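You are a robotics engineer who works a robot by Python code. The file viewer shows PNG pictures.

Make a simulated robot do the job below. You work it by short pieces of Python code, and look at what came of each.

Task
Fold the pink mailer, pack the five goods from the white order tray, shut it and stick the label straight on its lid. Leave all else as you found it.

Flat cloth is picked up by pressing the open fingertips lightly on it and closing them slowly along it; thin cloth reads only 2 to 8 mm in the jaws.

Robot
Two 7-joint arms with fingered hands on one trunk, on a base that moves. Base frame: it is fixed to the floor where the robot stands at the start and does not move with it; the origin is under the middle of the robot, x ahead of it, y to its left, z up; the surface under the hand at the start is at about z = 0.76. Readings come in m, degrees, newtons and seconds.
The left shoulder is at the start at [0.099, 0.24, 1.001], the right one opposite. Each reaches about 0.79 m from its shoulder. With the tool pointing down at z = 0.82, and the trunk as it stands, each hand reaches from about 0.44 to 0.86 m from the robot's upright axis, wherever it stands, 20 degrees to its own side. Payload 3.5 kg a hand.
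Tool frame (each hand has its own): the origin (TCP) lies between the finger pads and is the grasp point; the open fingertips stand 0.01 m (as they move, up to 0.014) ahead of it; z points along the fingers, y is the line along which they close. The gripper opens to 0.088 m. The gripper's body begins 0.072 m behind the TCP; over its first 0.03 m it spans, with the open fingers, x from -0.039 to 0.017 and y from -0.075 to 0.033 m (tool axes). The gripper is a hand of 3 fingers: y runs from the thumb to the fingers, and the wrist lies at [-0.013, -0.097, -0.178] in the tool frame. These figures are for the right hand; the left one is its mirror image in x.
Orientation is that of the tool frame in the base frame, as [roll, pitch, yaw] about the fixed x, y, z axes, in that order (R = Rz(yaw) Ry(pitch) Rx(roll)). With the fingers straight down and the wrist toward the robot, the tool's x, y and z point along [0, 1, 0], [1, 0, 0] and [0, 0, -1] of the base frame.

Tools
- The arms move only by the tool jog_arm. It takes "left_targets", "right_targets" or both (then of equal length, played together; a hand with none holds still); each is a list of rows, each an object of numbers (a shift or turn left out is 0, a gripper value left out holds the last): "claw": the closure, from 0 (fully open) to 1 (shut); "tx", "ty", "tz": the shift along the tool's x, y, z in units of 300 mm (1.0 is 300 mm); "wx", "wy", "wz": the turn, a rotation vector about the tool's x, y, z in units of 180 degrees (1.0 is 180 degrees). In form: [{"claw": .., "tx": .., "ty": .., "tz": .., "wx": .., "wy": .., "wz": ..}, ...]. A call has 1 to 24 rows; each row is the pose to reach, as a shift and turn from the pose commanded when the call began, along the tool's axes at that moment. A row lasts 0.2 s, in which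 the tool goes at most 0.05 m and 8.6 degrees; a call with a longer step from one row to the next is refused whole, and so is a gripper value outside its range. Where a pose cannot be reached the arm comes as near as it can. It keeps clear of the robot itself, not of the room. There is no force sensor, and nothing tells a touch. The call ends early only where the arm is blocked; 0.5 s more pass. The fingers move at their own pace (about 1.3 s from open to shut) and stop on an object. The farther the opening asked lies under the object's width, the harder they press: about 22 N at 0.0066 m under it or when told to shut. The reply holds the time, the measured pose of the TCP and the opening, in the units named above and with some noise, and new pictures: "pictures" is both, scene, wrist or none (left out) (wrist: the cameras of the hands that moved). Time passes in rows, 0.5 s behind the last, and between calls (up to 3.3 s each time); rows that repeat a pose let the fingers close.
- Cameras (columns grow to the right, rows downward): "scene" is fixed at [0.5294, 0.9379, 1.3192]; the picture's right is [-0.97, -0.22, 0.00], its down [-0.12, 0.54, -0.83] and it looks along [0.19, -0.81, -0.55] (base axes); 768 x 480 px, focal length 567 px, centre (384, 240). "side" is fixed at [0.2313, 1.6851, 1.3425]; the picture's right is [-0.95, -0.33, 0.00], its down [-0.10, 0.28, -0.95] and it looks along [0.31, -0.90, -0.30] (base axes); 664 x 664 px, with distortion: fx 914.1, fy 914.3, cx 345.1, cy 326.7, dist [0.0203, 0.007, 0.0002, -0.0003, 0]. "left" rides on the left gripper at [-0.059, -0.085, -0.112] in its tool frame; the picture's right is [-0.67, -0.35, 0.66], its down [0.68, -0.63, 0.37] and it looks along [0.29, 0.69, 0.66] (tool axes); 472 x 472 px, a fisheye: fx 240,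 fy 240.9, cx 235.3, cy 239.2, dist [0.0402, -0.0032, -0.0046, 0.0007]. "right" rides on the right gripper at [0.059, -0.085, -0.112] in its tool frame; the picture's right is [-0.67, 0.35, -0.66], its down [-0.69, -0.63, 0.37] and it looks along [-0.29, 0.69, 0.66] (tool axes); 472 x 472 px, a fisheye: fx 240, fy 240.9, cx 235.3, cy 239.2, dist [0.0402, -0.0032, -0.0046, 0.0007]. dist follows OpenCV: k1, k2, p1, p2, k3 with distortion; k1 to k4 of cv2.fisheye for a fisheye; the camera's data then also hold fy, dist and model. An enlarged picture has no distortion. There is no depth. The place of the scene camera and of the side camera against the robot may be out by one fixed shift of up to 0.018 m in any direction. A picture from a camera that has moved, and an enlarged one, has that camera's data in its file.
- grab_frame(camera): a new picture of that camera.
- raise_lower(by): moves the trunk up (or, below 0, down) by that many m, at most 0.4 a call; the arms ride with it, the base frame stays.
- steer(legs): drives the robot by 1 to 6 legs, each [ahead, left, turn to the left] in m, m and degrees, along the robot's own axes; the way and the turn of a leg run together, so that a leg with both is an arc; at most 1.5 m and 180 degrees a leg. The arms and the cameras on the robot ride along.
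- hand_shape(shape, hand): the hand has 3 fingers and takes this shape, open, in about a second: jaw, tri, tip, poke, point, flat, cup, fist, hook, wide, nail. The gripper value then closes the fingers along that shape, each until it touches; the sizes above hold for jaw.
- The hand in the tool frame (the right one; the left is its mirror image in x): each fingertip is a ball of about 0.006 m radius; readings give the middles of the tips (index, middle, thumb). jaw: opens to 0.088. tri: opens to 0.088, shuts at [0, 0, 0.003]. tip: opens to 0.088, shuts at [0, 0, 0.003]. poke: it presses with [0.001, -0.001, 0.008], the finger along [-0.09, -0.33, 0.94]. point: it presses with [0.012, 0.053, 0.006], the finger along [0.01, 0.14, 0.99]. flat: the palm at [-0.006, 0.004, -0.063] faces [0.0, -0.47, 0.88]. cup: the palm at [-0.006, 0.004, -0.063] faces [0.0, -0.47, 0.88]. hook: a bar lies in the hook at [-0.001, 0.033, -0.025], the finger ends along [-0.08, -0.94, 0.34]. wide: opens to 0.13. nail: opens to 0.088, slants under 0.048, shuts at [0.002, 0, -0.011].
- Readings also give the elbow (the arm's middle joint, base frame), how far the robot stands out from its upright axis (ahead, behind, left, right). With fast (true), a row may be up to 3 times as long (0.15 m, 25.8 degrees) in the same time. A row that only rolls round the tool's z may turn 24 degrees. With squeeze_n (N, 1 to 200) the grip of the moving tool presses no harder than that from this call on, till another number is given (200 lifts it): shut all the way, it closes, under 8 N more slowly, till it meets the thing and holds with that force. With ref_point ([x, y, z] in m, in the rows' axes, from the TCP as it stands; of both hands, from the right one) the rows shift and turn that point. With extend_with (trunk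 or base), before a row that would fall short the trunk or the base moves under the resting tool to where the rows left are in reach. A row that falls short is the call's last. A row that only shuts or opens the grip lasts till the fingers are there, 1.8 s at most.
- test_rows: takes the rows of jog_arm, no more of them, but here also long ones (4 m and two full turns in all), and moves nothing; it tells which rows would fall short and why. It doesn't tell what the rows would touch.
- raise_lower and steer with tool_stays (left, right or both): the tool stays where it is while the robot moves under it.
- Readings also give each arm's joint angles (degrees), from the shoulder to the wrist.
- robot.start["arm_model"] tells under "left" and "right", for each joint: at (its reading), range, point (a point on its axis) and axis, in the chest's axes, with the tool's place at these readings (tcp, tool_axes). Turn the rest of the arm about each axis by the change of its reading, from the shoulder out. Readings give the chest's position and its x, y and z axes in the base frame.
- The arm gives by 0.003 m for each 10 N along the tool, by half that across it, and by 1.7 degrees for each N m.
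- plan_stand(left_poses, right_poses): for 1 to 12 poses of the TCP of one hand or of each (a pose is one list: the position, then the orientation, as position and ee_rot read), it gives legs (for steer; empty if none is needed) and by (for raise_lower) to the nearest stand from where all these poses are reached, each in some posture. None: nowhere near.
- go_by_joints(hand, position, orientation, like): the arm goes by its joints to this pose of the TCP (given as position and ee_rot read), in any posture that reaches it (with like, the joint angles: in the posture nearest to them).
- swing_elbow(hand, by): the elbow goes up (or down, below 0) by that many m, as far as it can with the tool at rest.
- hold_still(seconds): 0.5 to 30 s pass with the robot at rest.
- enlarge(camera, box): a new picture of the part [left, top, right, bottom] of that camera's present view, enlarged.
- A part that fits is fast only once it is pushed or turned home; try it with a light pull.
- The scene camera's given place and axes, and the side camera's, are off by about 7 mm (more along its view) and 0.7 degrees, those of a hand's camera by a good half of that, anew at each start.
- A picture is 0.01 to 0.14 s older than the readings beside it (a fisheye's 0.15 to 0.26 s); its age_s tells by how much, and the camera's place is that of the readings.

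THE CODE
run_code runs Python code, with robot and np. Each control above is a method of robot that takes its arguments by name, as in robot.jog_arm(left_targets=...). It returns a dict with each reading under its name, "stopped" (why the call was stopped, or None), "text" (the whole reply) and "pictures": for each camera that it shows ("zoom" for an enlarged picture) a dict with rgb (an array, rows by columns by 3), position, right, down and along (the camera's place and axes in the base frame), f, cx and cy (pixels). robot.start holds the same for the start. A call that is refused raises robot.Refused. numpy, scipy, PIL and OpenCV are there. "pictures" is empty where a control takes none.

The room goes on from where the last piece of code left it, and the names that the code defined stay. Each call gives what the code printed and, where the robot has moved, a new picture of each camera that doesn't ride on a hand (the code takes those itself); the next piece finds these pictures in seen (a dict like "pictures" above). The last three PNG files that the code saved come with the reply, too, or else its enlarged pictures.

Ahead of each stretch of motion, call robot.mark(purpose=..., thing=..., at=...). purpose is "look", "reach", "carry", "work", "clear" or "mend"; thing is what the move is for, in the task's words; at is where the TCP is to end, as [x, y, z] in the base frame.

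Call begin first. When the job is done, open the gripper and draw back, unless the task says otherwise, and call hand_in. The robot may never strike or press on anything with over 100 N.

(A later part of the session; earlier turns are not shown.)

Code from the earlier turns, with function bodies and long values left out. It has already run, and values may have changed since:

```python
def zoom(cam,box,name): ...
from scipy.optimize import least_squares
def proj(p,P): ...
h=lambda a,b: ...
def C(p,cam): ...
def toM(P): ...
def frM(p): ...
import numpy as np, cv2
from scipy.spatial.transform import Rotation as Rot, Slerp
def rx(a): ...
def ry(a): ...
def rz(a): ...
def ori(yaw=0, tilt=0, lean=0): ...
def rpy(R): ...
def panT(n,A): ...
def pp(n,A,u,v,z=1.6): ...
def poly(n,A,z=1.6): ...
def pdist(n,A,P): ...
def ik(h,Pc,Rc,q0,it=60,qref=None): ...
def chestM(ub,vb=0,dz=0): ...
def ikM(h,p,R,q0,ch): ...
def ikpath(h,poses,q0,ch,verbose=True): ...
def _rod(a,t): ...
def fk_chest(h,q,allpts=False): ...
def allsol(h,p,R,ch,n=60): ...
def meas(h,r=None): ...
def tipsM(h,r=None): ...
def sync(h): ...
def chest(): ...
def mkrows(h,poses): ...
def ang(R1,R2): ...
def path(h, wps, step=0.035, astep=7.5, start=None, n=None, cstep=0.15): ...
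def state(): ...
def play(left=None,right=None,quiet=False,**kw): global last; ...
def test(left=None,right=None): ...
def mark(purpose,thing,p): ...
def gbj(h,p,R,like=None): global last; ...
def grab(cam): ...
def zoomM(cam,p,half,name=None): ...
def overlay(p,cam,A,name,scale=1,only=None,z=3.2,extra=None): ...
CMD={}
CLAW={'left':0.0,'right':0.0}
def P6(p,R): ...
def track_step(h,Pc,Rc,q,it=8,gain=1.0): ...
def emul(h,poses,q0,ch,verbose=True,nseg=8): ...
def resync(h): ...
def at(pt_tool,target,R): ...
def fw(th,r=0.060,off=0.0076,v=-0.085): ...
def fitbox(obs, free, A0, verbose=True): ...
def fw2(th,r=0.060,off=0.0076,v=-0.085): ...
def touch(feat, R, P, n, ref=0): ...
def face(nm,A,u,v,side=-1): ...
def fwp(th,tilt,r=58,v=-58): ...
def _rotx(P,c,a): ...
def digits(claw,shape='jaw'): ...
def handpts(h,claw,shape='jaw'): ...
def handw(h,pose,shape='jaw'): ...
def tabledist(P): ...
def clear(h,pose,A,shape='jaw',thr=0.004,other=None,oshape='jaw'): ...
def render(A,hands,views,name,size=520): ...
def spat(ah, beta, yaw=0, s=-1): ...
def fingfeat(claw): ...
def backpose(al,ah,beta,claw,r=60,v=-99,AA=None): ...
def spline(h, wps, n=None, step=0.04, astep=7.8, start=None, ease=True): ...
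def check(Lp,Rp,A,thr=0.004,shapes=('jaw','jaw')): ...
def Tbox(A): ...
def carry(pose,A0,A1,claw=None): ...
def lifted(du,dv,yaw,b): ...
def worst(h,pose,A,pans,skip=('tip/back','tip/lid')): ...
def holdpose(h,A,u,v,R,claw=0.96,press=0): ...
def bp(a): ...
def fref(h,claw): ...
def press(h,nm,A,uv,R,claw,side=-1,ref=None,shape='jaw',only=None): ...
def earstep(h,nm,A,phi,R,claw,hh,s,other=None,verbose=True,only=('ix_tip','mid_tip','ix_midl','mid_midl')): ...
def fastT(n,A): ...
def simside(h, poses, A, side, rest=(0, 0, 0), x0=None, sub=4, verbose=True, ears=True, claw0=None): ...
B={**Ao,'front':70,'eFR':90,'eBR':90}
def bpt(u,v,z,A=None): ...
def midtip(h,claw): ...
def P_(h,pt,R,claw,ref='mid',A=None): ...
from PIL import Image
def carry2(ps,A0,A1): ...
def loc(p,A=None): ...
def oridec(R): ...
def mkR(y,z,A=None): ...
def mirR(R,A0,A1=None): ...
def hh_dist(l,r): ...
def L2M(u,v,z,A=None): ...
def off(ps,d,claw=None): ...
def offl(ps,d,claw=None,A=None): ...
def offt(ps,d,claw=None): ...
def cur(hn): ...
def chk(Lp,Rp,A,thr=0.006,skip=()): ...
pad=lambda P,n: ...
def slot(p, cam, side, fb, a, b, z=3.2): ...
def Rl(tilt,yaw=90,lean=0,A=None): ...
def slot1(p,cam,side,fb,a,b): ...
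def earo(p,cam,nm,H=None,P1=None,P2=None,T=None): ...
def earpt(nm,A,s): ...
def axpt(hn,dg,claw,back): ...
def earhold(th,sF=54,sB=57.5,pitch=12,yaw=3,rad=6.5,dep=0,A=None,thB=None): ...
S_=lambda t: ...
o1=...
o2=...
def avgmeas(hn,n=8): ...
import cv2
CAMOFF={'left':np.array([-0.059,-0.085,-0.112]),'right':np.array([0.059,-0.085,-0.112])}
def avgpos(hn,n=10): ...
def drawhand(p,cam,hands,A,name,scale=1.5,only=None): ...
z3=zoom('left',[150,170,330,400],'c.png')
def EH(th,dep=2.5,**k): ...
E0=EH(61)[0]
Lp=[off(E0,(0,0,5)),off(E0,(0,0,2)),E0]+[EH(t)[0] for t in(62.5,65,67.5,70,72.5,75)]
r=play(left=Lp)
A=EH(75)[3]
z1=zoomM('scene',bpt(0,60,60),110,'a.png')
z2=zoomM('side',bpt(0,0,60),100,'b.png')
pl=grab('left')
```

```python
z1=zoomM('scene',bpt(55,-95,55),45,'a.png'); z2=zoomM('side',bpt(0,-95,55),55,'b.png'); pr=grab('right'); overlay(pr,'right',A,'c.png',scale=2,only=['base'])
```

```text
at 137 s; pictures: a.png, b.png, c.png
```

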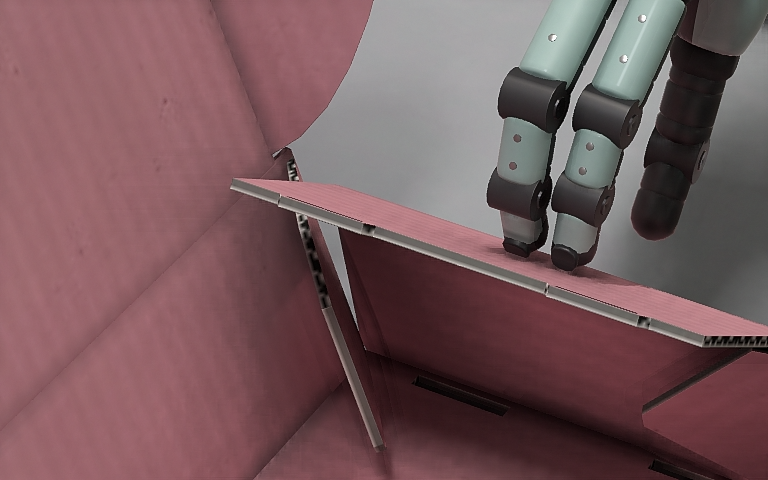

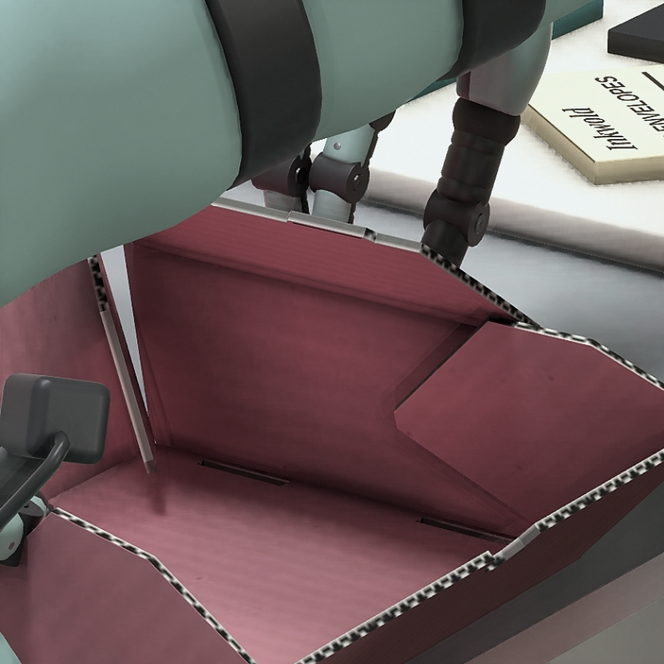

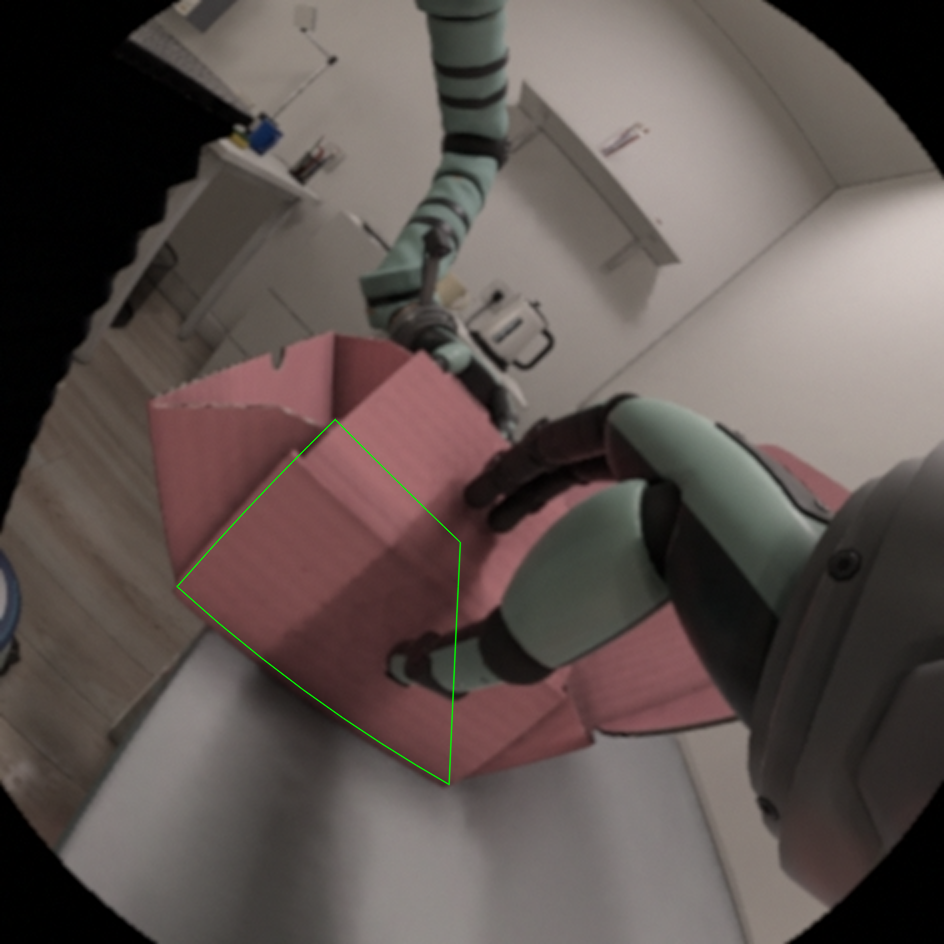

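```python
o1=earo(z1,'scene','eBR',H=(291,158),P2=(326,308),T=(380,446))+slot1(z1,'scene','R','B',(414,381),(508,411))+[(z1,'scene',np.array((232,185.)),'rollR',(64,-253,1.6)),(z1,'scene',np.array((706,343.)),'rollR',(-64,-253,1.6))]+earo(z1,'scene','eFR',P2=(750,352),T=(642,410))
o2=earo(z2,'side','eBR',P2=(104,312),T=(151,471))+slot1(z2,'side','R','B',(200,463),(289,484))+[(z2,'side',np.array((420,247.)),'rollR',(-64,-253,1.6)),(z2,'side',np.array((420,519.)),'base',(-22.5,-104.5,3.2))]+earo(z2,'side','eFR',P1=(590,342),P2=(487,321),T=(395,410))
o3=[(pr,'right',h(295,452),'sideR',(-71,-180.5,0)),(pr,'right',h(563,688),'sideR',(71,-180.5,0)),(pr,'right',h(416,352),'rollR',(-64,-253,0)),(pr,'right',h(150,404),'front',(-138.5,-108,0)),(pr,'right',h(593,742),'back',(139,-108,0))]
A=fitbox(o1+o2+o3,['du','dv','front','back','eFR','eBR','sideR','spineR','rollR'],{**B,'back':72,'eBR':150,'front':50})
for nm in('eBR','eFR'):
    t=-1 if nm[1]=='F' else 1
    print(nm,[np.round(loc(pp(nm,A,t*(70+hh),-(107.5+s)),A)) for hh,s in((67,0),(64,41.5),(50.7,66),(67,66),(3.5,62))])
print([np.round(loc(x,A)) for x in poly('rollR',A)],[np.round(loc(x,A)) for x in poly('wingR',A)])
drawhand(z1,'scene',[],A,'a.png',only=['eBR','eFR','rollR','sideR','back','wingR','base']); drawhand(z2,'side',[],A,'b.png',only=['eBR','eFR','rollR','sideR','back','wingR','base'])
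```

```text
{'du': -85.1, 'dv': 54.0, 'yaw': 4.0, 'front': 48.7, 'eFL': 92.5, 'eFR': 117.8, 'back': 69.9, 'dz': 0, 'pitch': 0, 'lid': -2.5, 'eBL': 85, 'wingR': 36.4, 'wingL': 0, 'eBR': 142.8, 'sideR': 104.5, 'spineR': 72.2, 'rollR': -35.0} [ 0.7 -1.5  2.   2.  -1.5  0.8  1.9 -1.9 -1.8  0.6  3.6 -0.7 -3.2 -0.3  0.6 -3.9 -0.1  2.1  1.4  1.9 -2.7 -8.1  0.7 -1.4 -4.  -0.1 -0.2  2.3 -0.4  0.7 -0.
  1.4  0.4 -0.1 -0.3  2.  -0.5 -4.9  1.5  0.3  3.5 -4.3 -2.4 -6.4  1.4  0.1]
eBR [array([  93., -107.,   65.]), array([ 68., -74.,  70.]), array([ 50., -55.,  63.]), array([ 56., -55.,  78.]), array([ 36., -58.,  18.])]
eFR [array([-114., -108.,   52.]), array([-85., -88.,  74.]), array([-60., -77.,  78.]), array([-70., -77.,  90.]), array([-31., -79.,  40.])]
[array([-68., -87.,  70.]), array([ 68., -87.,  70.]), array([ 64., -35., 111.]), array([-64., -35., 111.])] [array([  94., -100.,   68.]), array([  89., -110.,   75.]), array([  84., -123.,   89.]), array([  84., -147.,  135.]), array([ 103., -147.,  180.]), array([ 144., -100.,  186.])]
at 137 s; pictures: a.png, b.png
```

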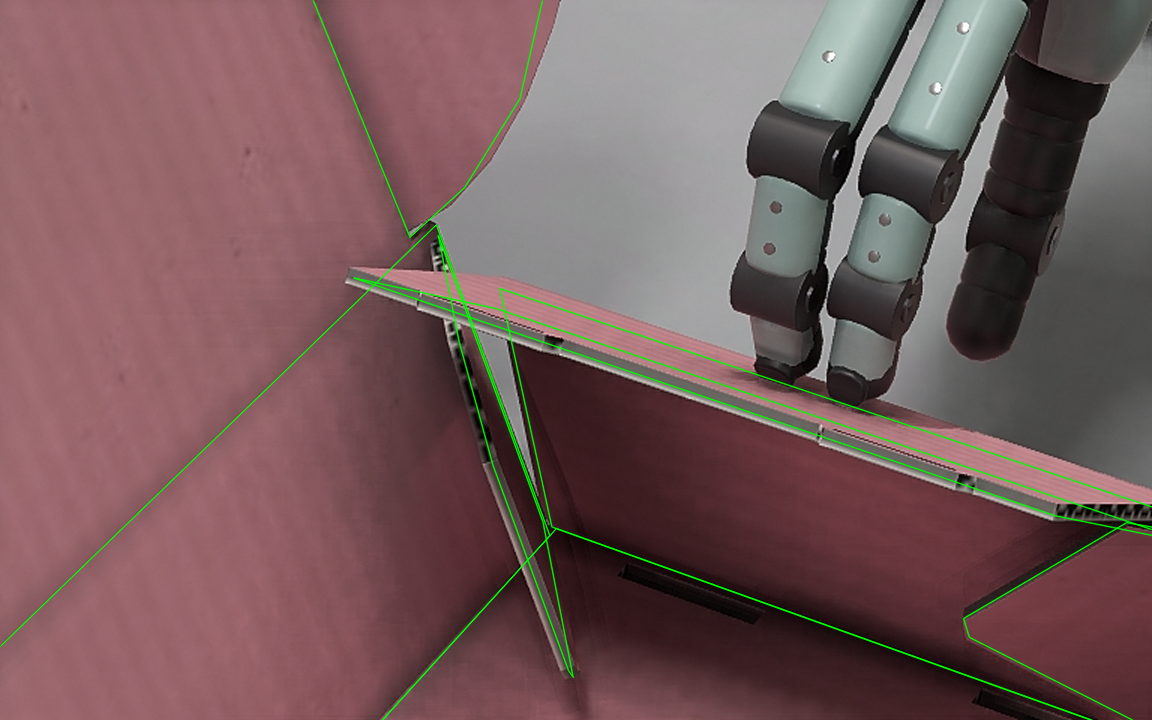

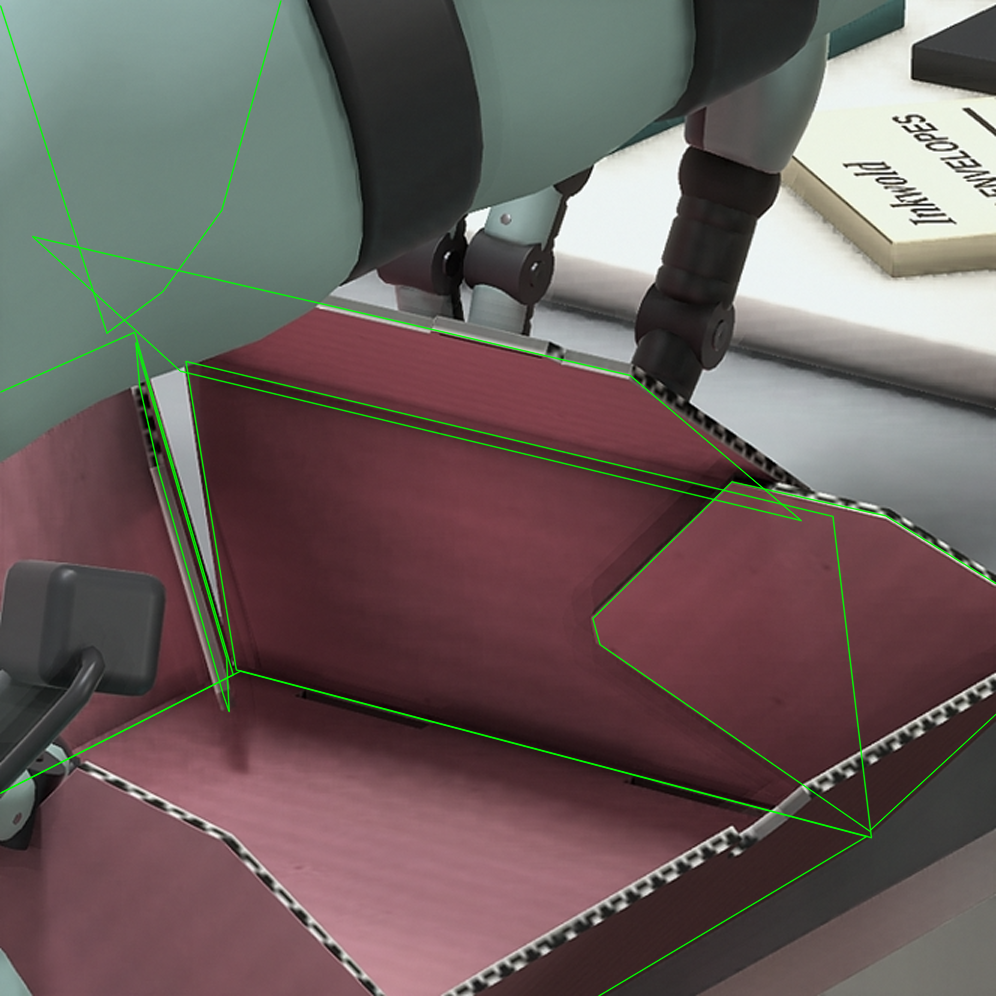

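```python
B.update(du=-85.1,dv=54.0,front=48.7,back=70,eFR=118,eBR=143,sideR=105,spineR=20,rollR=17)
z1=zoomM('scene',bpt(-10,107,65),62,'a.png'); z2=zoomM('side',bpt(-55,107,55),50,'b.png'); z3=zoom('left',[150,190,330,400],'c.png')
drawhand(z1,'scene',[],B,'a.png',only=['eFL','eBL']); drawhand(z2,'side',[('left',cur('left'))],B,'b.png',only=['eFL']); drawhand(z3,'left',[],B,'c.png',2,only=['eFL','eBL'])
ps=cur('left'); print(np.round(loc(ps[0]+ps[1]@axpt('left','mid',ps[2],10)),1),np.round(loc(ps[0]+ps[1]@axpt('left','th',ps[2],9)),1),ps[2])
for s in(50,54,58,62,66): a,n_=earpt('eBL',B,s); print(s,np.round(loc(a),1),np.round(loc(a+n_*0.0065),1))
print(clear('left',ps,B,thr=0.005))
```

```text
[ 29.2 110.1  73.7] [-30.6 106.5  74.7] 0.5384160979841768
50 [ 43.5 111.9  74.4] [ 42.6 112.1  80.9]
54 [ 39.  112.2  73.8] [ 38.1 112.5  80.2]
58 [ 34.5 112.6  73.1] [ 33.6 112.8  79.5]
62 [ 30.  112.9  72.4] [ 29.1 113.2  78.8]
66 [ 25.6 113.3  71.7] [ 24.6 113.5  78.2]
{'mid_midl/eBL': -5, 'mid_tip/eBL': -2}
at 137 s; pictures: a.png, b.png, c.png
```

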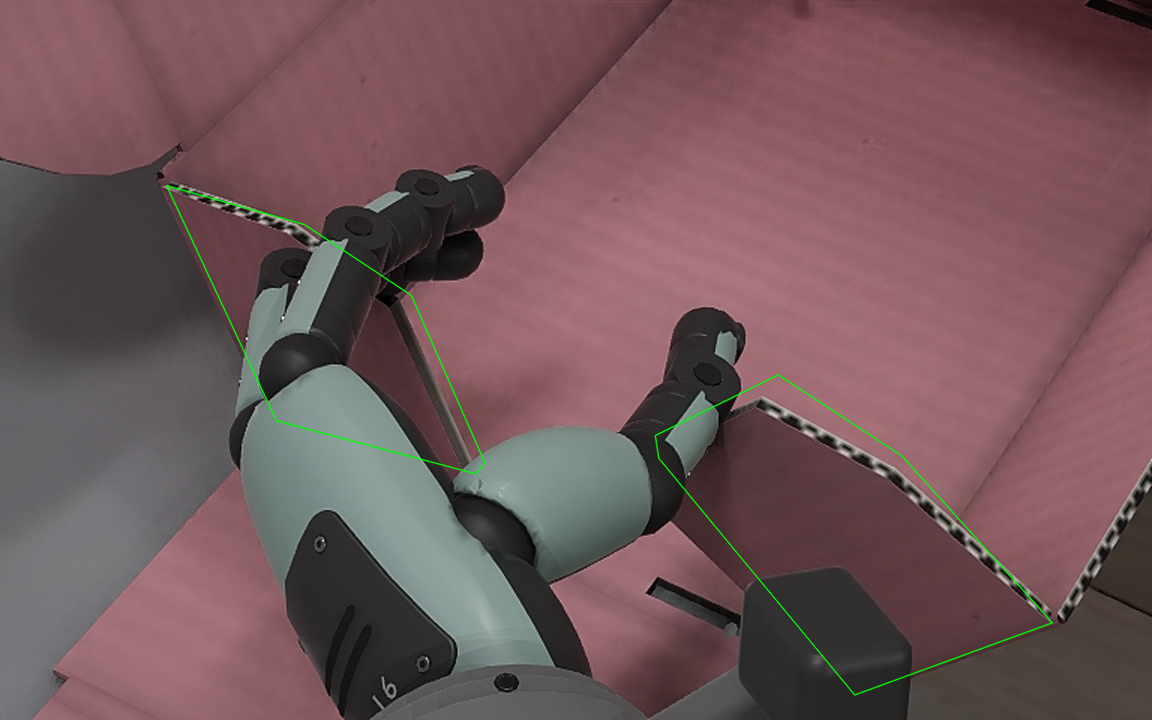

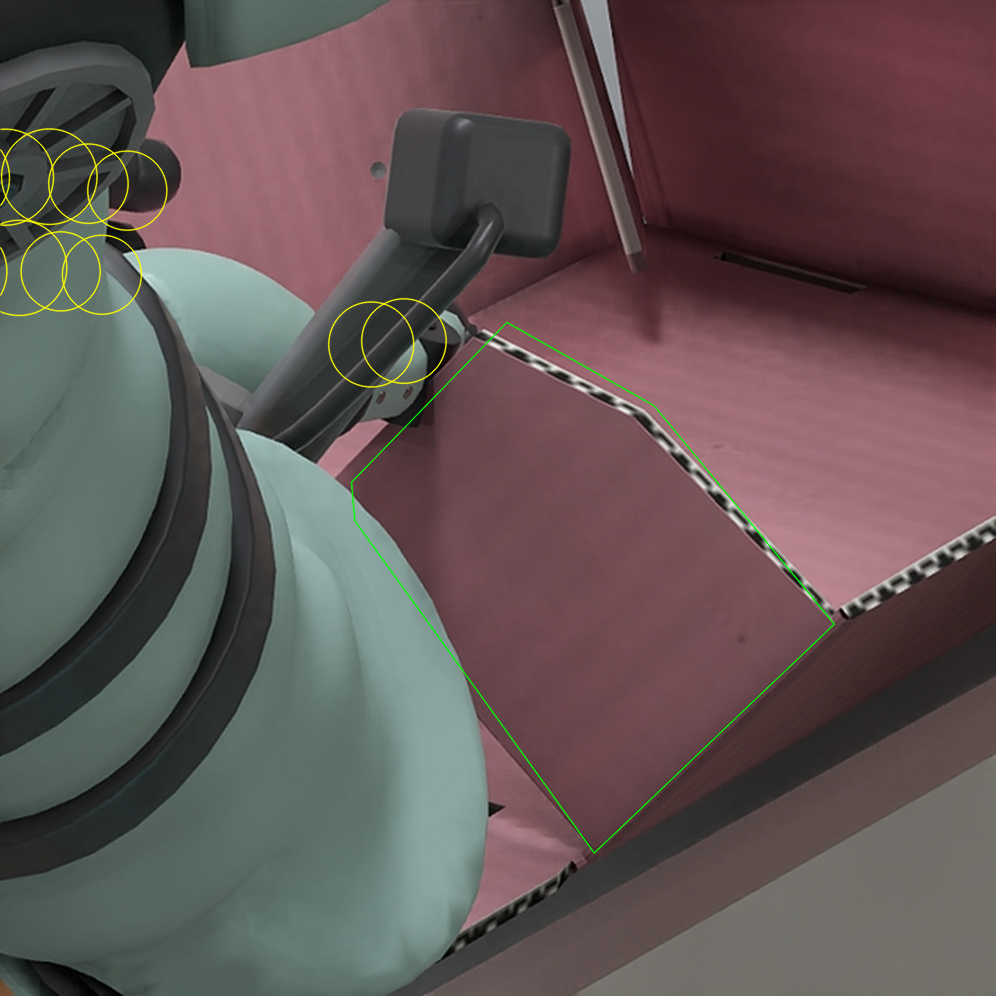

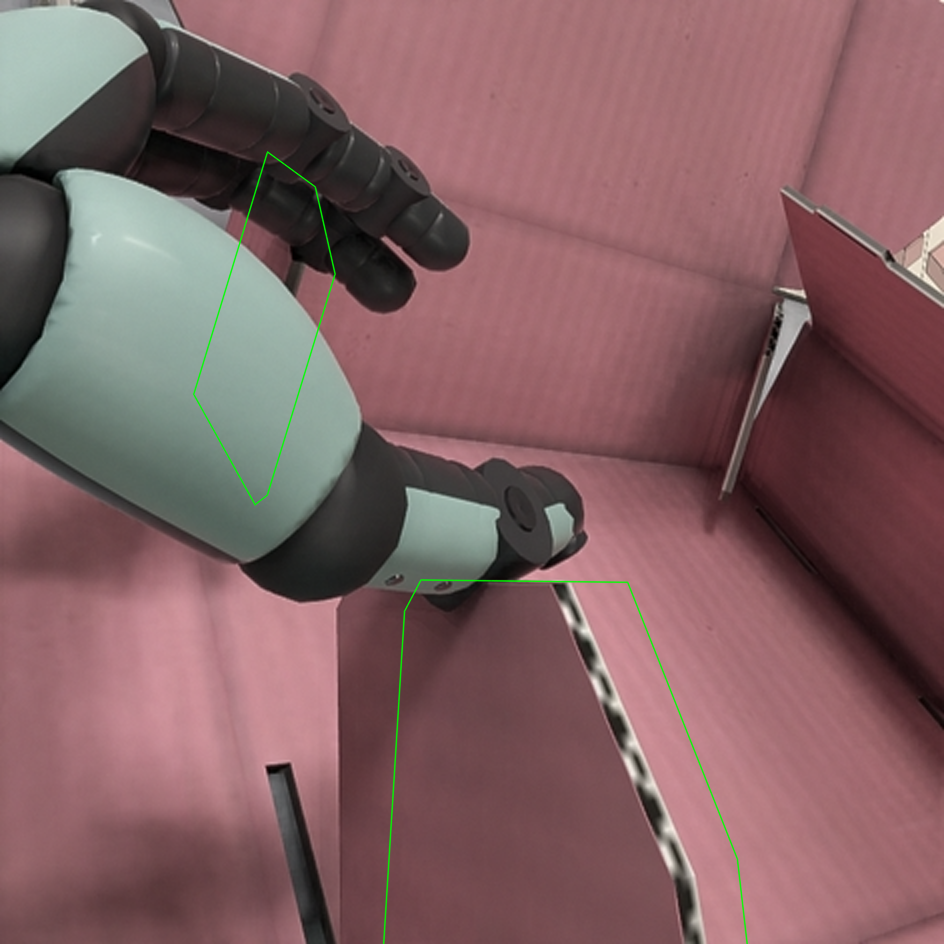

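```python
def Rside(roll,yaw,pitch=12,A=None):
    return rz((A or B)['yaw']+yaw)@Rot.from_euler('x',pitch,degrees=True).as_matrix()@Rot.from_euler('y',-roll,degrees=True).as_matrix()@np.array([[0,0,-1.],[1,0,0],[0,-1,0]]).T
MB,TB=12,11
def two(pm,pt,yaw,pitch=12):
    # left hand on its side: middle finger ref at pm (local mm), thumb ref at pt (u,z)
    def mk(x):
        R=Rside(x[0],yaw,pitch); c=float(np.clip(x[1],0,1)); return (bpt(*pm)-R@axpt('left','mid',c,MB),R,c)
    def f(x):
        p,R,c=mk(x); return loc(p+R@axpt('left','th',c,TB))[[0,2]]-pt
    s=least_squares(f,[8,0.5],bounds=([-40,0.0],[45,1])); return mk(s.x),s.x,s.fun
def refs(ps): return np.round(loc(ps[0]+ps[1]@axpt('left','mid',ps[2],MB)),1),np.round(loc(ps[0]+ps[1]@axpt('left','th',ps[2],TB)),1)
pm0,pt0=refs(cur('left')); print(pm0,pt0)
Lp=[two(pm0+[0,0,dz],pt,yw)[0] for dz,pt,yw in[(0.3,(-29,81),5),(0.7,(-30,88),5),(1,(-35,92),4.5),(1,(-43,92),4),(1,(-50,91),4)]]
for p in Lp: print(np.round(loc(p[0]),1),round(p[2],2),refs(p))
Rq=spline('right',[P_('right',(-8,-72,110),cur('right')[1],0.36,'fin'),P_('right',(-8,-79,122),cur('right')[1],0.36,'fin')],n=3)
r0=cur('right'); D=digits(0.36); print(np.round(loc(r0[0]+r0[1]@(D['mid'][3]+D['ix'][3])/2000),1))
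test(left=[cur('left')]+Lp,right=pad(Rq,6))
```

```text
[ 30.3 111.8  74.2] [-30.7 108.4  75.3]
[ -2.5 101.1  80.2] 0.56 (array([ 30.3, 111.8,  74.5]), array([-29. , 107.7,  81. ]))
[ -2.5 100.2  84.3] 0.53 (array([ 30.3, 111.8,  74.9]), array([-30. , 106.2,  88. ]))
[-4.8 99.5 86.6] 0.45 (array([ 30.3, 111.8,  75.2]), array([-35. , 105.3,  92. ]))
[-9.  99.1 86.5] 0.34 (array([ 30.3, 111.8,  75.2]), array([-43., 105.,  92.]))
[-12.5  98.7  85.9] 0.25 (array([ 30.3, 111.8,  75.2]), array([-50. , 104.5,  91. ]))
[ -5.9 -68.8  95. ]
every row is in reach
left fingertips at the last pose, as now bent (base frame): [[0.691, 0.488, 0.848], [0.691, 0.491, 0.835], [0.638, 0.503, 0.847]]
right fingertips at the last pose, as now bent (base frame): [[0.613, 0.329, 0.882], [0.626, 0.324, 0.882], [0.601, 0.268, 0.85]]
at 137 s; pictures: scene, side
```

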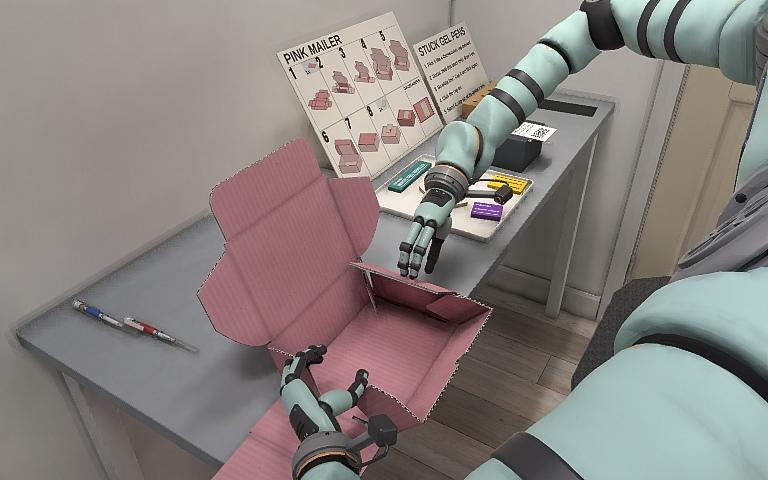

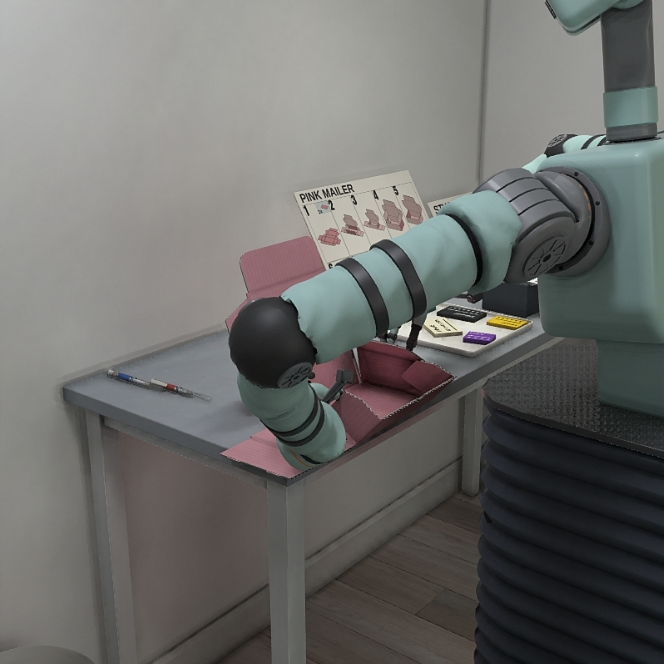

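```python
mark('mend','front wall of the pink mailer',Lp[-1][0])
r=play(left=[cur('left')]+Lp,right=pad(Rq,6))
B.update(front=57,eFR=88,eBR=88,sideR=88,spineR=16,rollR=16,eBL=81,eFL=88)
z1=zoomM('scene',bpt(0,10,60),120,'a.png'); drawhand(z1,'scene',[],B,'a.png',only=['eFL','eBL','front','back','eFR','eBR','rollR','sideR'])
z2=zoomM('side',bpt(-10,0,60),95,'b.png'); drawhand(z2,'side',[('left',cur('left'))],B,'b.png',only=['eFL','front','eFR','eBR','rollR','sideR'])
z3=zoom('left',[150,190,330,400],'c.png'); drawhand(z3,'left',[],B,'c.png',2,only=['eFL','eBL'])
```

```text
left p [-104.6  150.2   85.5] dev [-0.1 -1.3 -0.4] rot dev 0.3 w 0.0683 q [44.2, 75.2, -86.5, 117.8, 84.7, 38.5, 41.4] elb [-0.33  0.5   0.31] 
    tips [[-65.6, 151.1, 86.6], [-66.2, 154.3, 72.3], [-143.3, 141.2, 87.6]]
right p [-85.1 -58.8 110.7] dev [ 2.2 -2.2  2.1] rot dev 0.2 w 0.0569 q [86.2, 59.0, -104.2, 102.2, -2.7, 33.2, 54.1] elb [-0.19 -0.42  0.39] 
    tips [[-92.5, -27.7, 124.3], [-77.4, -27.1, 124.6], [-81.7, -88.5, 91.8]]
at 139 s; pictures: scene, side, a.png, b.png, c.png
```

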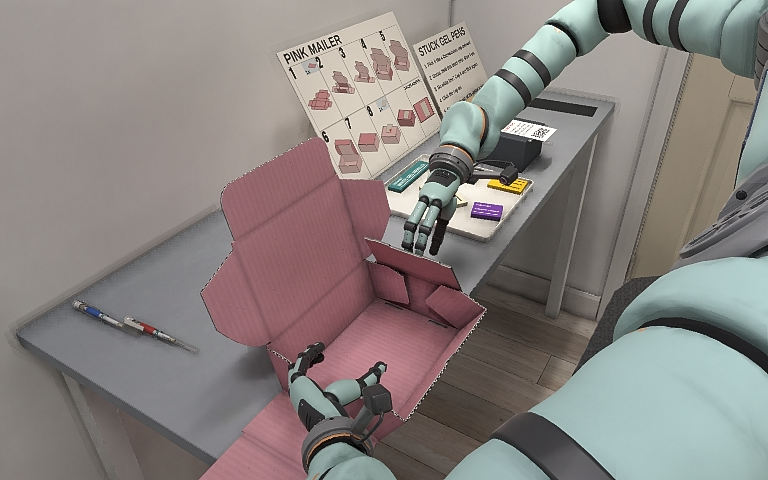

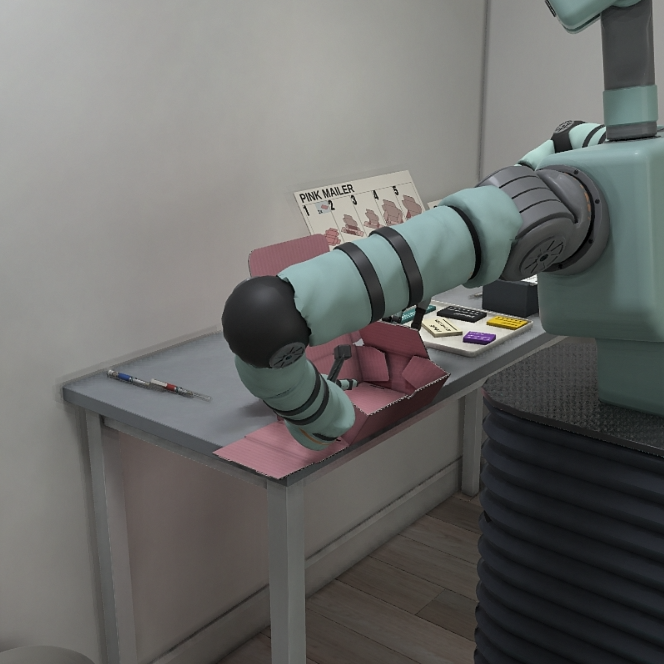

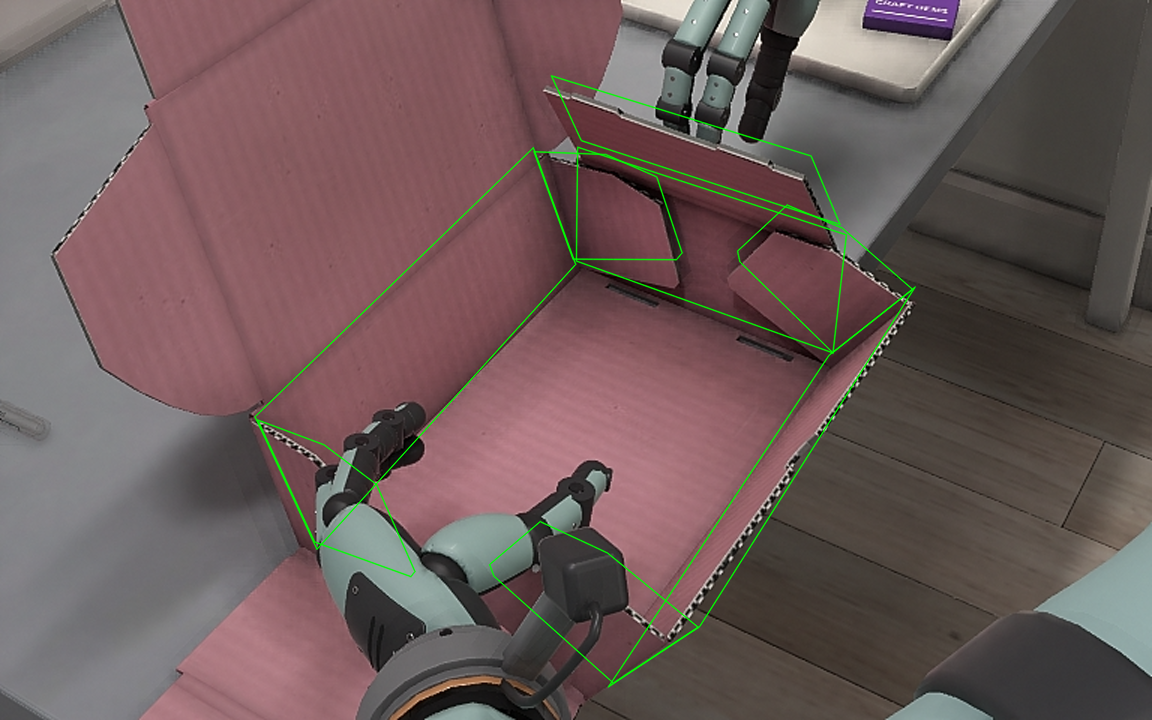

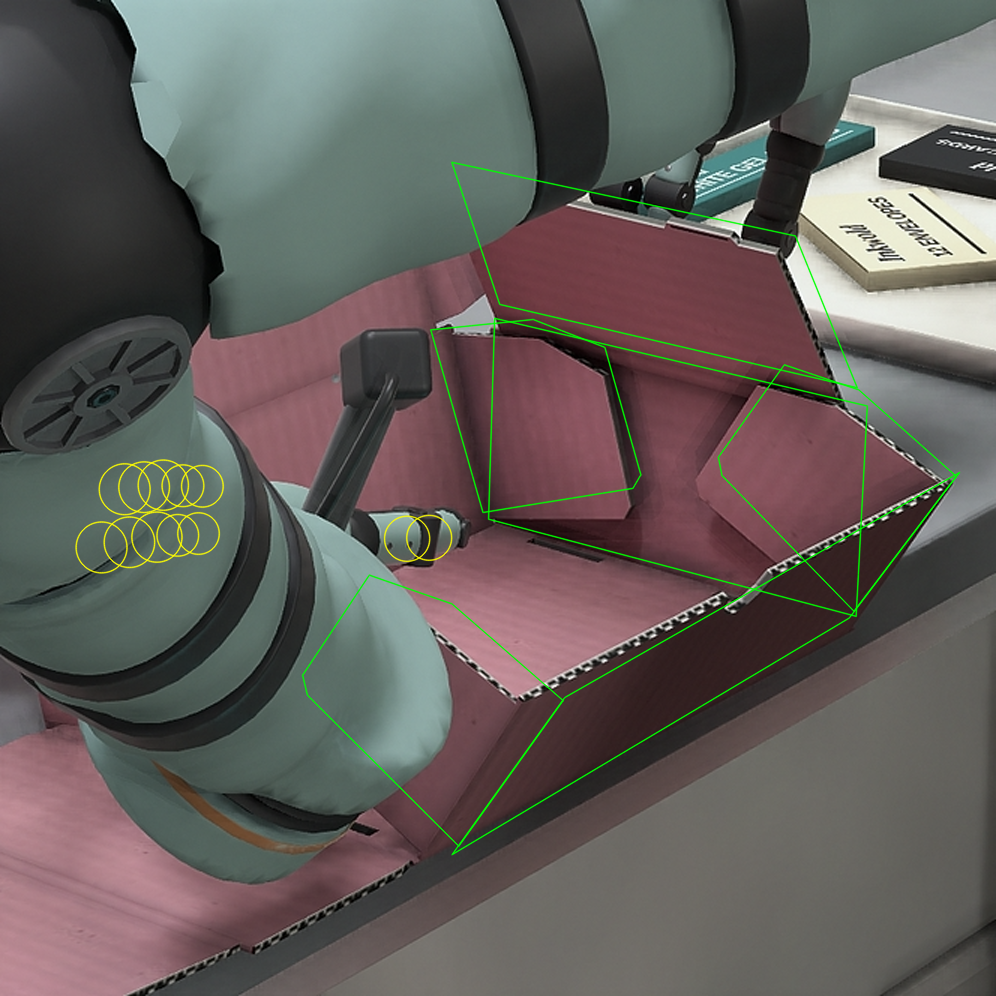

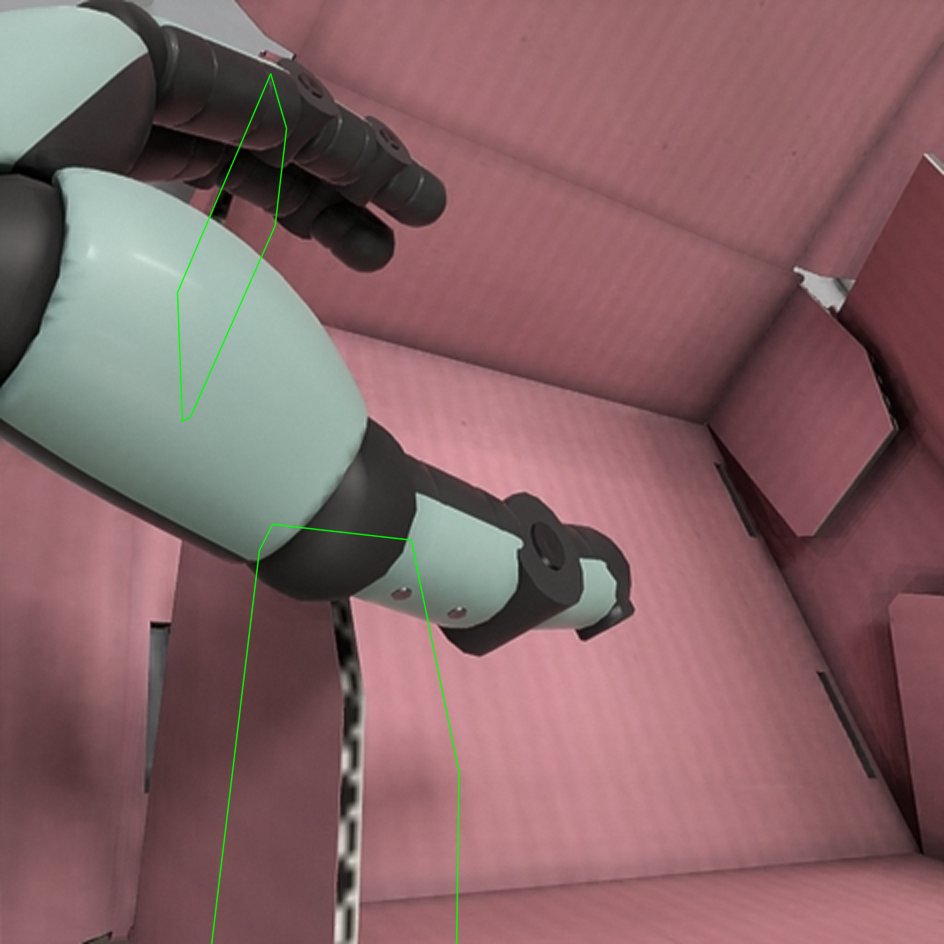

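```python
def q15(a): return ((a[0]+.5)/1.5-.5,(a[1]+.5)/1.5-.5)
def earq(p,cam,nm,q=q15,**k): return earo(p,cam,nm,**{a:q(b) for a,b in k.items()})
def slotq(p,cam,s,fb,a,b,q=q15): return slot1(p,cam,s,fb,q(a),q(b))
def ptq(p,cam,uv,nm,x,q=q15): return [(p,cam,np.array(q(uv)),nm,x)]
q2=lambda a:((a[0]+.5)/2-.5,(a[1]+.5)/2-.5)
o1=slotq(z1,'scene','R','B',(607,286),(658,303))+slotq(z1,'scene','R','F',(793,358),(738,339))+earq(z1,'scene','eBR',H=(538,155),P1=(611,173),P2=(660,203),T=(679,283))+earq(z1,'scene','eFR',H=(910,303),P1=(836,250),P2=(775,233),T=(727,277))+ptq(z1,'scene',(545,90),'rollR',(64,-253,1.6))+ptq(z1,'scene',(805,180),'rollR',(-64,-253,1.6))+earq(z1,'scene','eBL',H=(255,420))+earq(z1,'scene','eFL',H=(667,637))+ptq(z1,'scene',(177,672),'sideL',(71,180.5,3.2))
o2=earq(z2,'side','eBR',H=(441,332),P1=(545,337),P2=(608,373),T=(634,512))+earq(z2,'side','eFR',P2=(757,386),T=(697,482),H=(950,483))+earq(z2,'side','eFL',H=(516,700))+ptq(z2,'side',(782,254),'rollR',(-64,-253,1.6))+slotq(z2,'side','R','B',(527,539),(603,560))+ptq(z2,'side',(247,948),'sideL',(-71,180.5,3.2))
A=fitbox(o1+o2,['du','dv','yaw','front','back','eFR','eBR','sideR','rollR'],B)
drawhand(z1,'scene',[('left',cur('left'))],A,'a.png',only=['eFL','eBL','front','back','eFR','eBR','rollR','sideR','wingR'])
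drawhand(z3,'left',[],A,'c.png',2,only=['eFL','eBL','eBR','eFR','base','rollR','sideR'])
z4=zoomM('scene',bpt(35,115,70),35,'b.png'); drawhand(z4,'scene',[],A,'b.png',only=['eFL','eBL'])
B.update(A); print(refs(cur('left')))
```

```text
{'du': -85.7, 'dv': 61.1, 'yaw': 1.4, 'front': 58.9, 'eFL': 88, 'eFR': 96.9, 'back': 74.2, 'dz': 0, 'pitch': 0, 'lid': -2.5, 'eBL': 81, 'wingR': 36.4, 'wingL': 0, 'eBR': 94.5, 'sideR': 88.8, 'spineR': 16, 'rollR': 18.2} [-0.2 -0.9 -1.   1.1 -1.4  0.4 -0.7 -1.3  6.1  1.8  2.   0.   0.5  0.4  0.8 -1.9 -0.6  0.7 -2.6 -0.2 -0.9 -1.5 -0.   0.4  2.1 -0.3 -0.5 -0.9 -1.9  1.  -0.9
  2.2  0.2 -1.6  5.2  0.9 -2.2  0.3 -1.7  1.1 -0.8 -4.9 -3.5  1.6  0.3  0.  -0.5 -0.5  1.2  2.6 -1.6  0.6  1.7  0.4 -1.5  0.2  2.9  0.2]
(array([ 25.6, 105.9,  75.2]), array([-54.3,  95. ,  91. ]))
at 139 s; pictures: a.png, c.png, b.png
```

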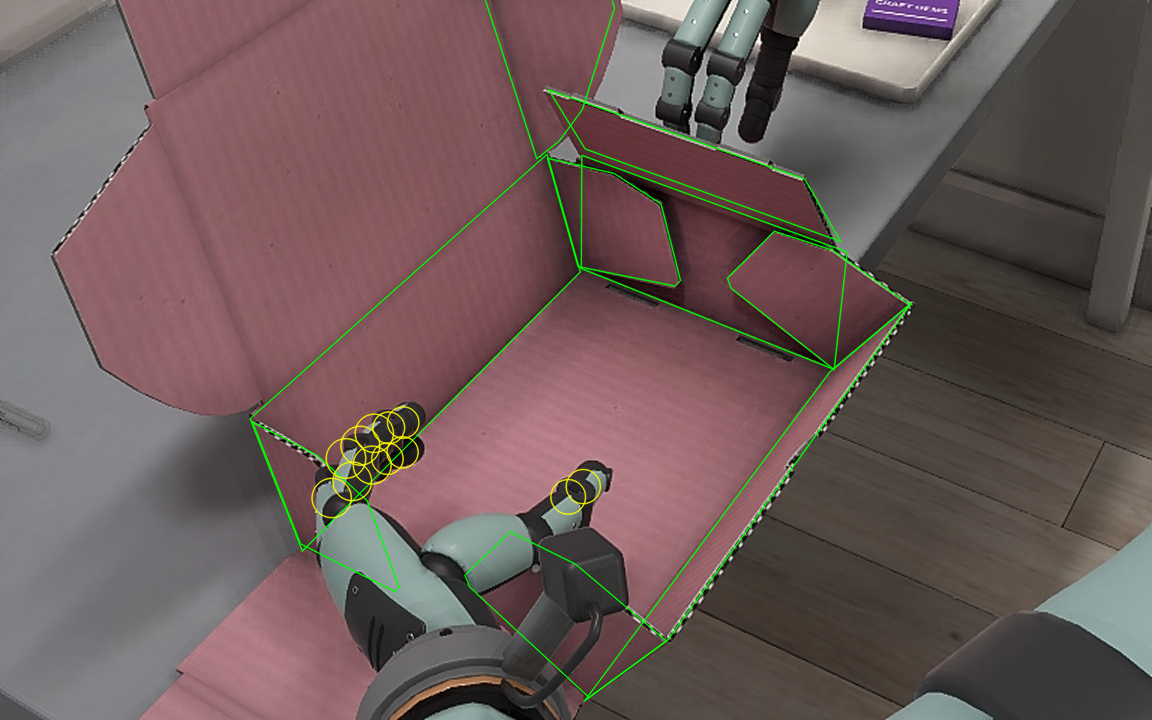

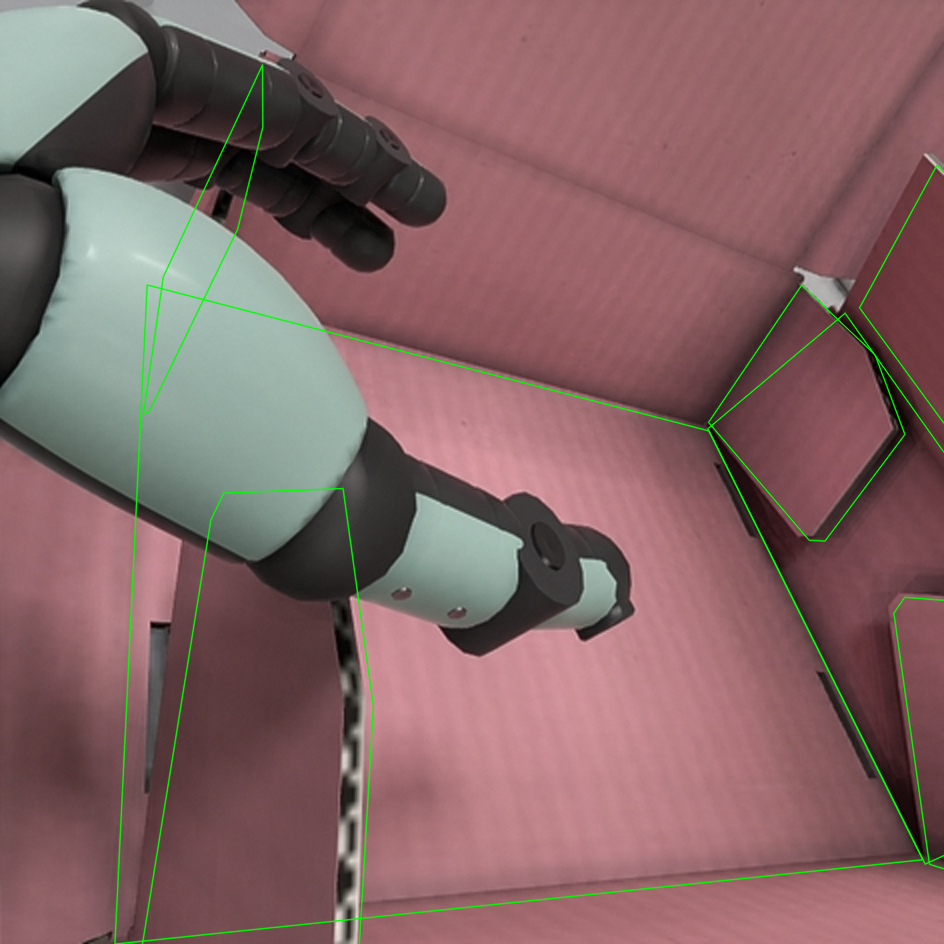

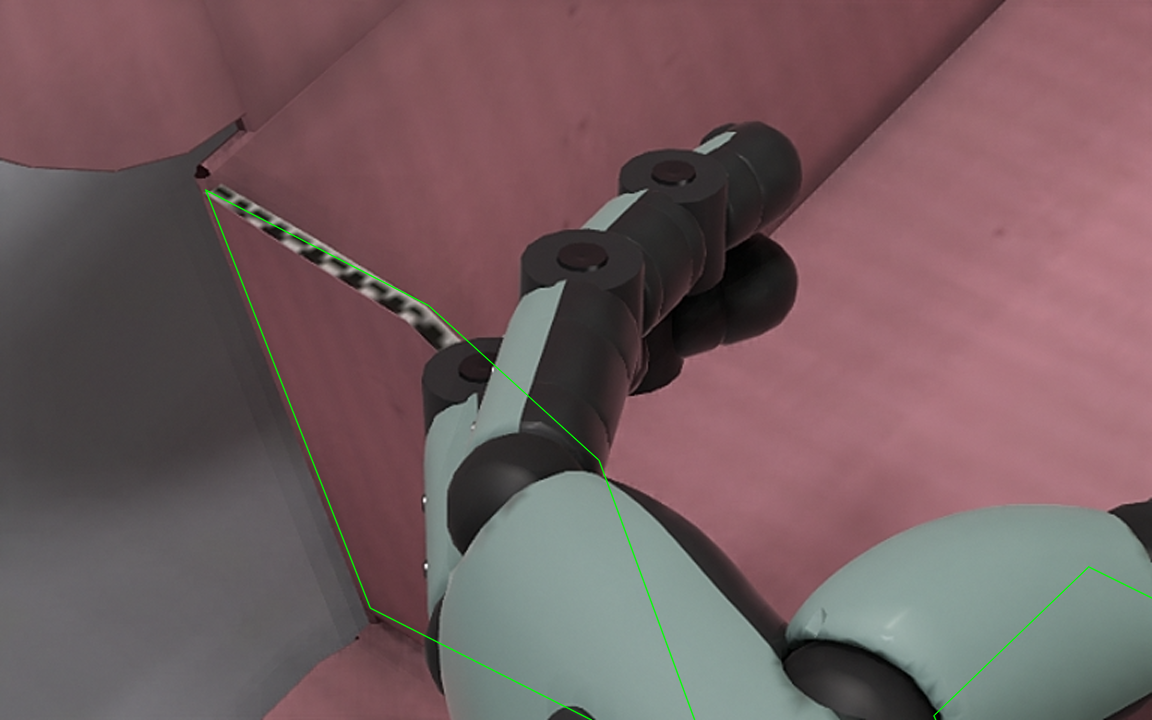

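```python
B.update(eBL=75,eFL=86)
def axp(hn,dg,claw,back):
    D=np.array(digits(claw)[dg])[::-1]; s=np.r_[0,np.cumsum(np.linalg.norm(np.diff(D,axis=0),axis=1))]; p=np.array([np.interp(back,s,D[:,k]) for k in range(3)])/1000
    return p*[-1,1,1] if hn=='left' else p
def cross_(ps,dg,nm,A):
    Rp_,tp_=panT(nm,A); bs=np.linspace(0,60,121); Q=np.array([((ps[0]+ps[1]@axp('left',dg,ps[2],b))*1000-tp_)@Rp_ for b in bs]); k=np.abs(Q[:,2]-1.6).argmin()
    hh,s=abs(Q[k,0])-70,abs(Q[k,1])-107.5; kk=np.array([13.3,24.5])/np.hypot(13.3,24.5); d=(s-41.5)*kk[0]+(hh-64)*kk[1]
    return dict(back=bs[k],s=round(s-d*kk[0],1),dist=round(d,1))
print(cross_(cur('left'),'mid','eBL',B),cross_(cur('left'),'th','eFL',B))
def hold2(thF,thB,sF,sB,dF,dB,bF=23,bB=27,pitch=12,A=None):
    A={**(A or B),'front':thF,'back':thB}; (a,na),(b,nb)=earpt('eFL',A,sF),earpt('eBL',A,sB); ta=a+na*dF/1000; tb=b+nb*dB/1000
    def mk(x): return (x[:3]/1000,Rside(x[3],x[5],pitch,A),float(np.clip(x[4],0,1)))
    def f(x):
        p,R,c=mk(x); w=np.array([1,0.3,1]); Q=rz(-A['yaw']); return np.r_[np.r_[w*(Q@(p+R@axp('left','th',c,bF)-ta)),w*(Q@(p+R@axp('left','mid',c,bB)-tb))]*1000,(x[5]-7)*0.15]
    s=least_squares(f,np.r_[(ta+tb)*500,8,0.4,6],bounds=([-np.inf]*4+[0.01,-30],[np.inf]*4+[1,30])); return mk(s.x),s.x,np.round(s.fun[:6]/np.array([1,.3,1]*2),1),A
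for tF,tB in((59,74.5),(66,75),(74,76),(80,80),(85,85),(87,87)):
    ps,x,e,A=hold2(tF,tB,52,57,5,4); print(tF,tB,np.round(loc(ps[0]),1),np.round(x[3:],2),e,cross_(ps,'mid','eBL',A),cross_(ps,'th','eFL',A),{k:v for k,v in clear('left',ps,A,thr=0.01).items() if k[-3:] not in('eFL','eBL')})
print(np.round(loc(cur('left')[0]),1),CLAW['left'])
```

```text
{'back': np.float64(31.0), 's': np.float64(61.1), 'dist': np.float64(9.8)} {'back': np.float64(28.5), 's': np.float64(55.3), 'dist': np.float64(17.0)}
59 74.5 [-16.   94.3  78. ] [0.63 0.15 5.32] [ 0.  -0.3 -0.  -0.   0.3  0. ] {'back': np.float64(26.5), 's': np.float64(57.0), 'dist': np.float64(3.9)} {'back': np.float64(23.5), 's': np.float64(52.1), 'dist': np.float64(5.1)} {}
66 75 [-11.2  94.5  76.6] [2.38 0.33 6.67] [ 0.  -0.1 -0.  -0.   0.1  0. ] {'back': np.float64(27.0), 's': np.float64(57.0), 'dist': np.float64(4.0)} {'back': np.float64(23.0), 's': np.float64(52.0), 'dist': np.float64(5.0)} {}
74 76 [-6.2 95.1 73.9] [6.12 0.54 8.78] [-0.   0.4  0.   0.  -0.4 -0. ] {'back': np.float64(27.5), 's': np.float64(56.9), 'dist': np.float64(4.1)} {'back': np.float64(22.5), 's': np.float64(52.1), 'dist': np.float64(4.9)} {}
80 80 [-4.4 96.1 70.2] [ 9.    0.75 11.04] [-0.   1.1  0.   0.  -1.1 -0. ] {'back': np.float64(28.0), 's': np.float64(56.7), 'dist': np.float64(4.1)} {'back': np.float64(22.0), 's': np.float64(52.3), 'dist': np.float64(4.8)} {}
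85 85 [-4.  97.3 66.1] [11.57  0.95 13.13] [-0.1  2.1  0.   0.1 -2.1 -0. ] {'back': np.float64(29.0), 's': np.float64(56.3), 'dist': np.float64(4.2)} {'back': np.float64(20.5), 's': np.float64(52.9), 'dist': np.float64(4.9)} {}
87 87 [-3.2 97.5 64.3] [12.29  1.   15.48] [-0.6  1.8  0.1  0.6 -1.8 -0.1] {'back': np.float64(28.5), 's': np.float64(56.0), 'dist': np.float64(3.8)} {'back': np.float64(21.0), 's': np.float64(52.4), 'dist': np.float64(4.8)} {}
[-16.6  90.9  85.9] 0.25226753262670254
at 139 s; pictures: none, as the robot has not moved
```

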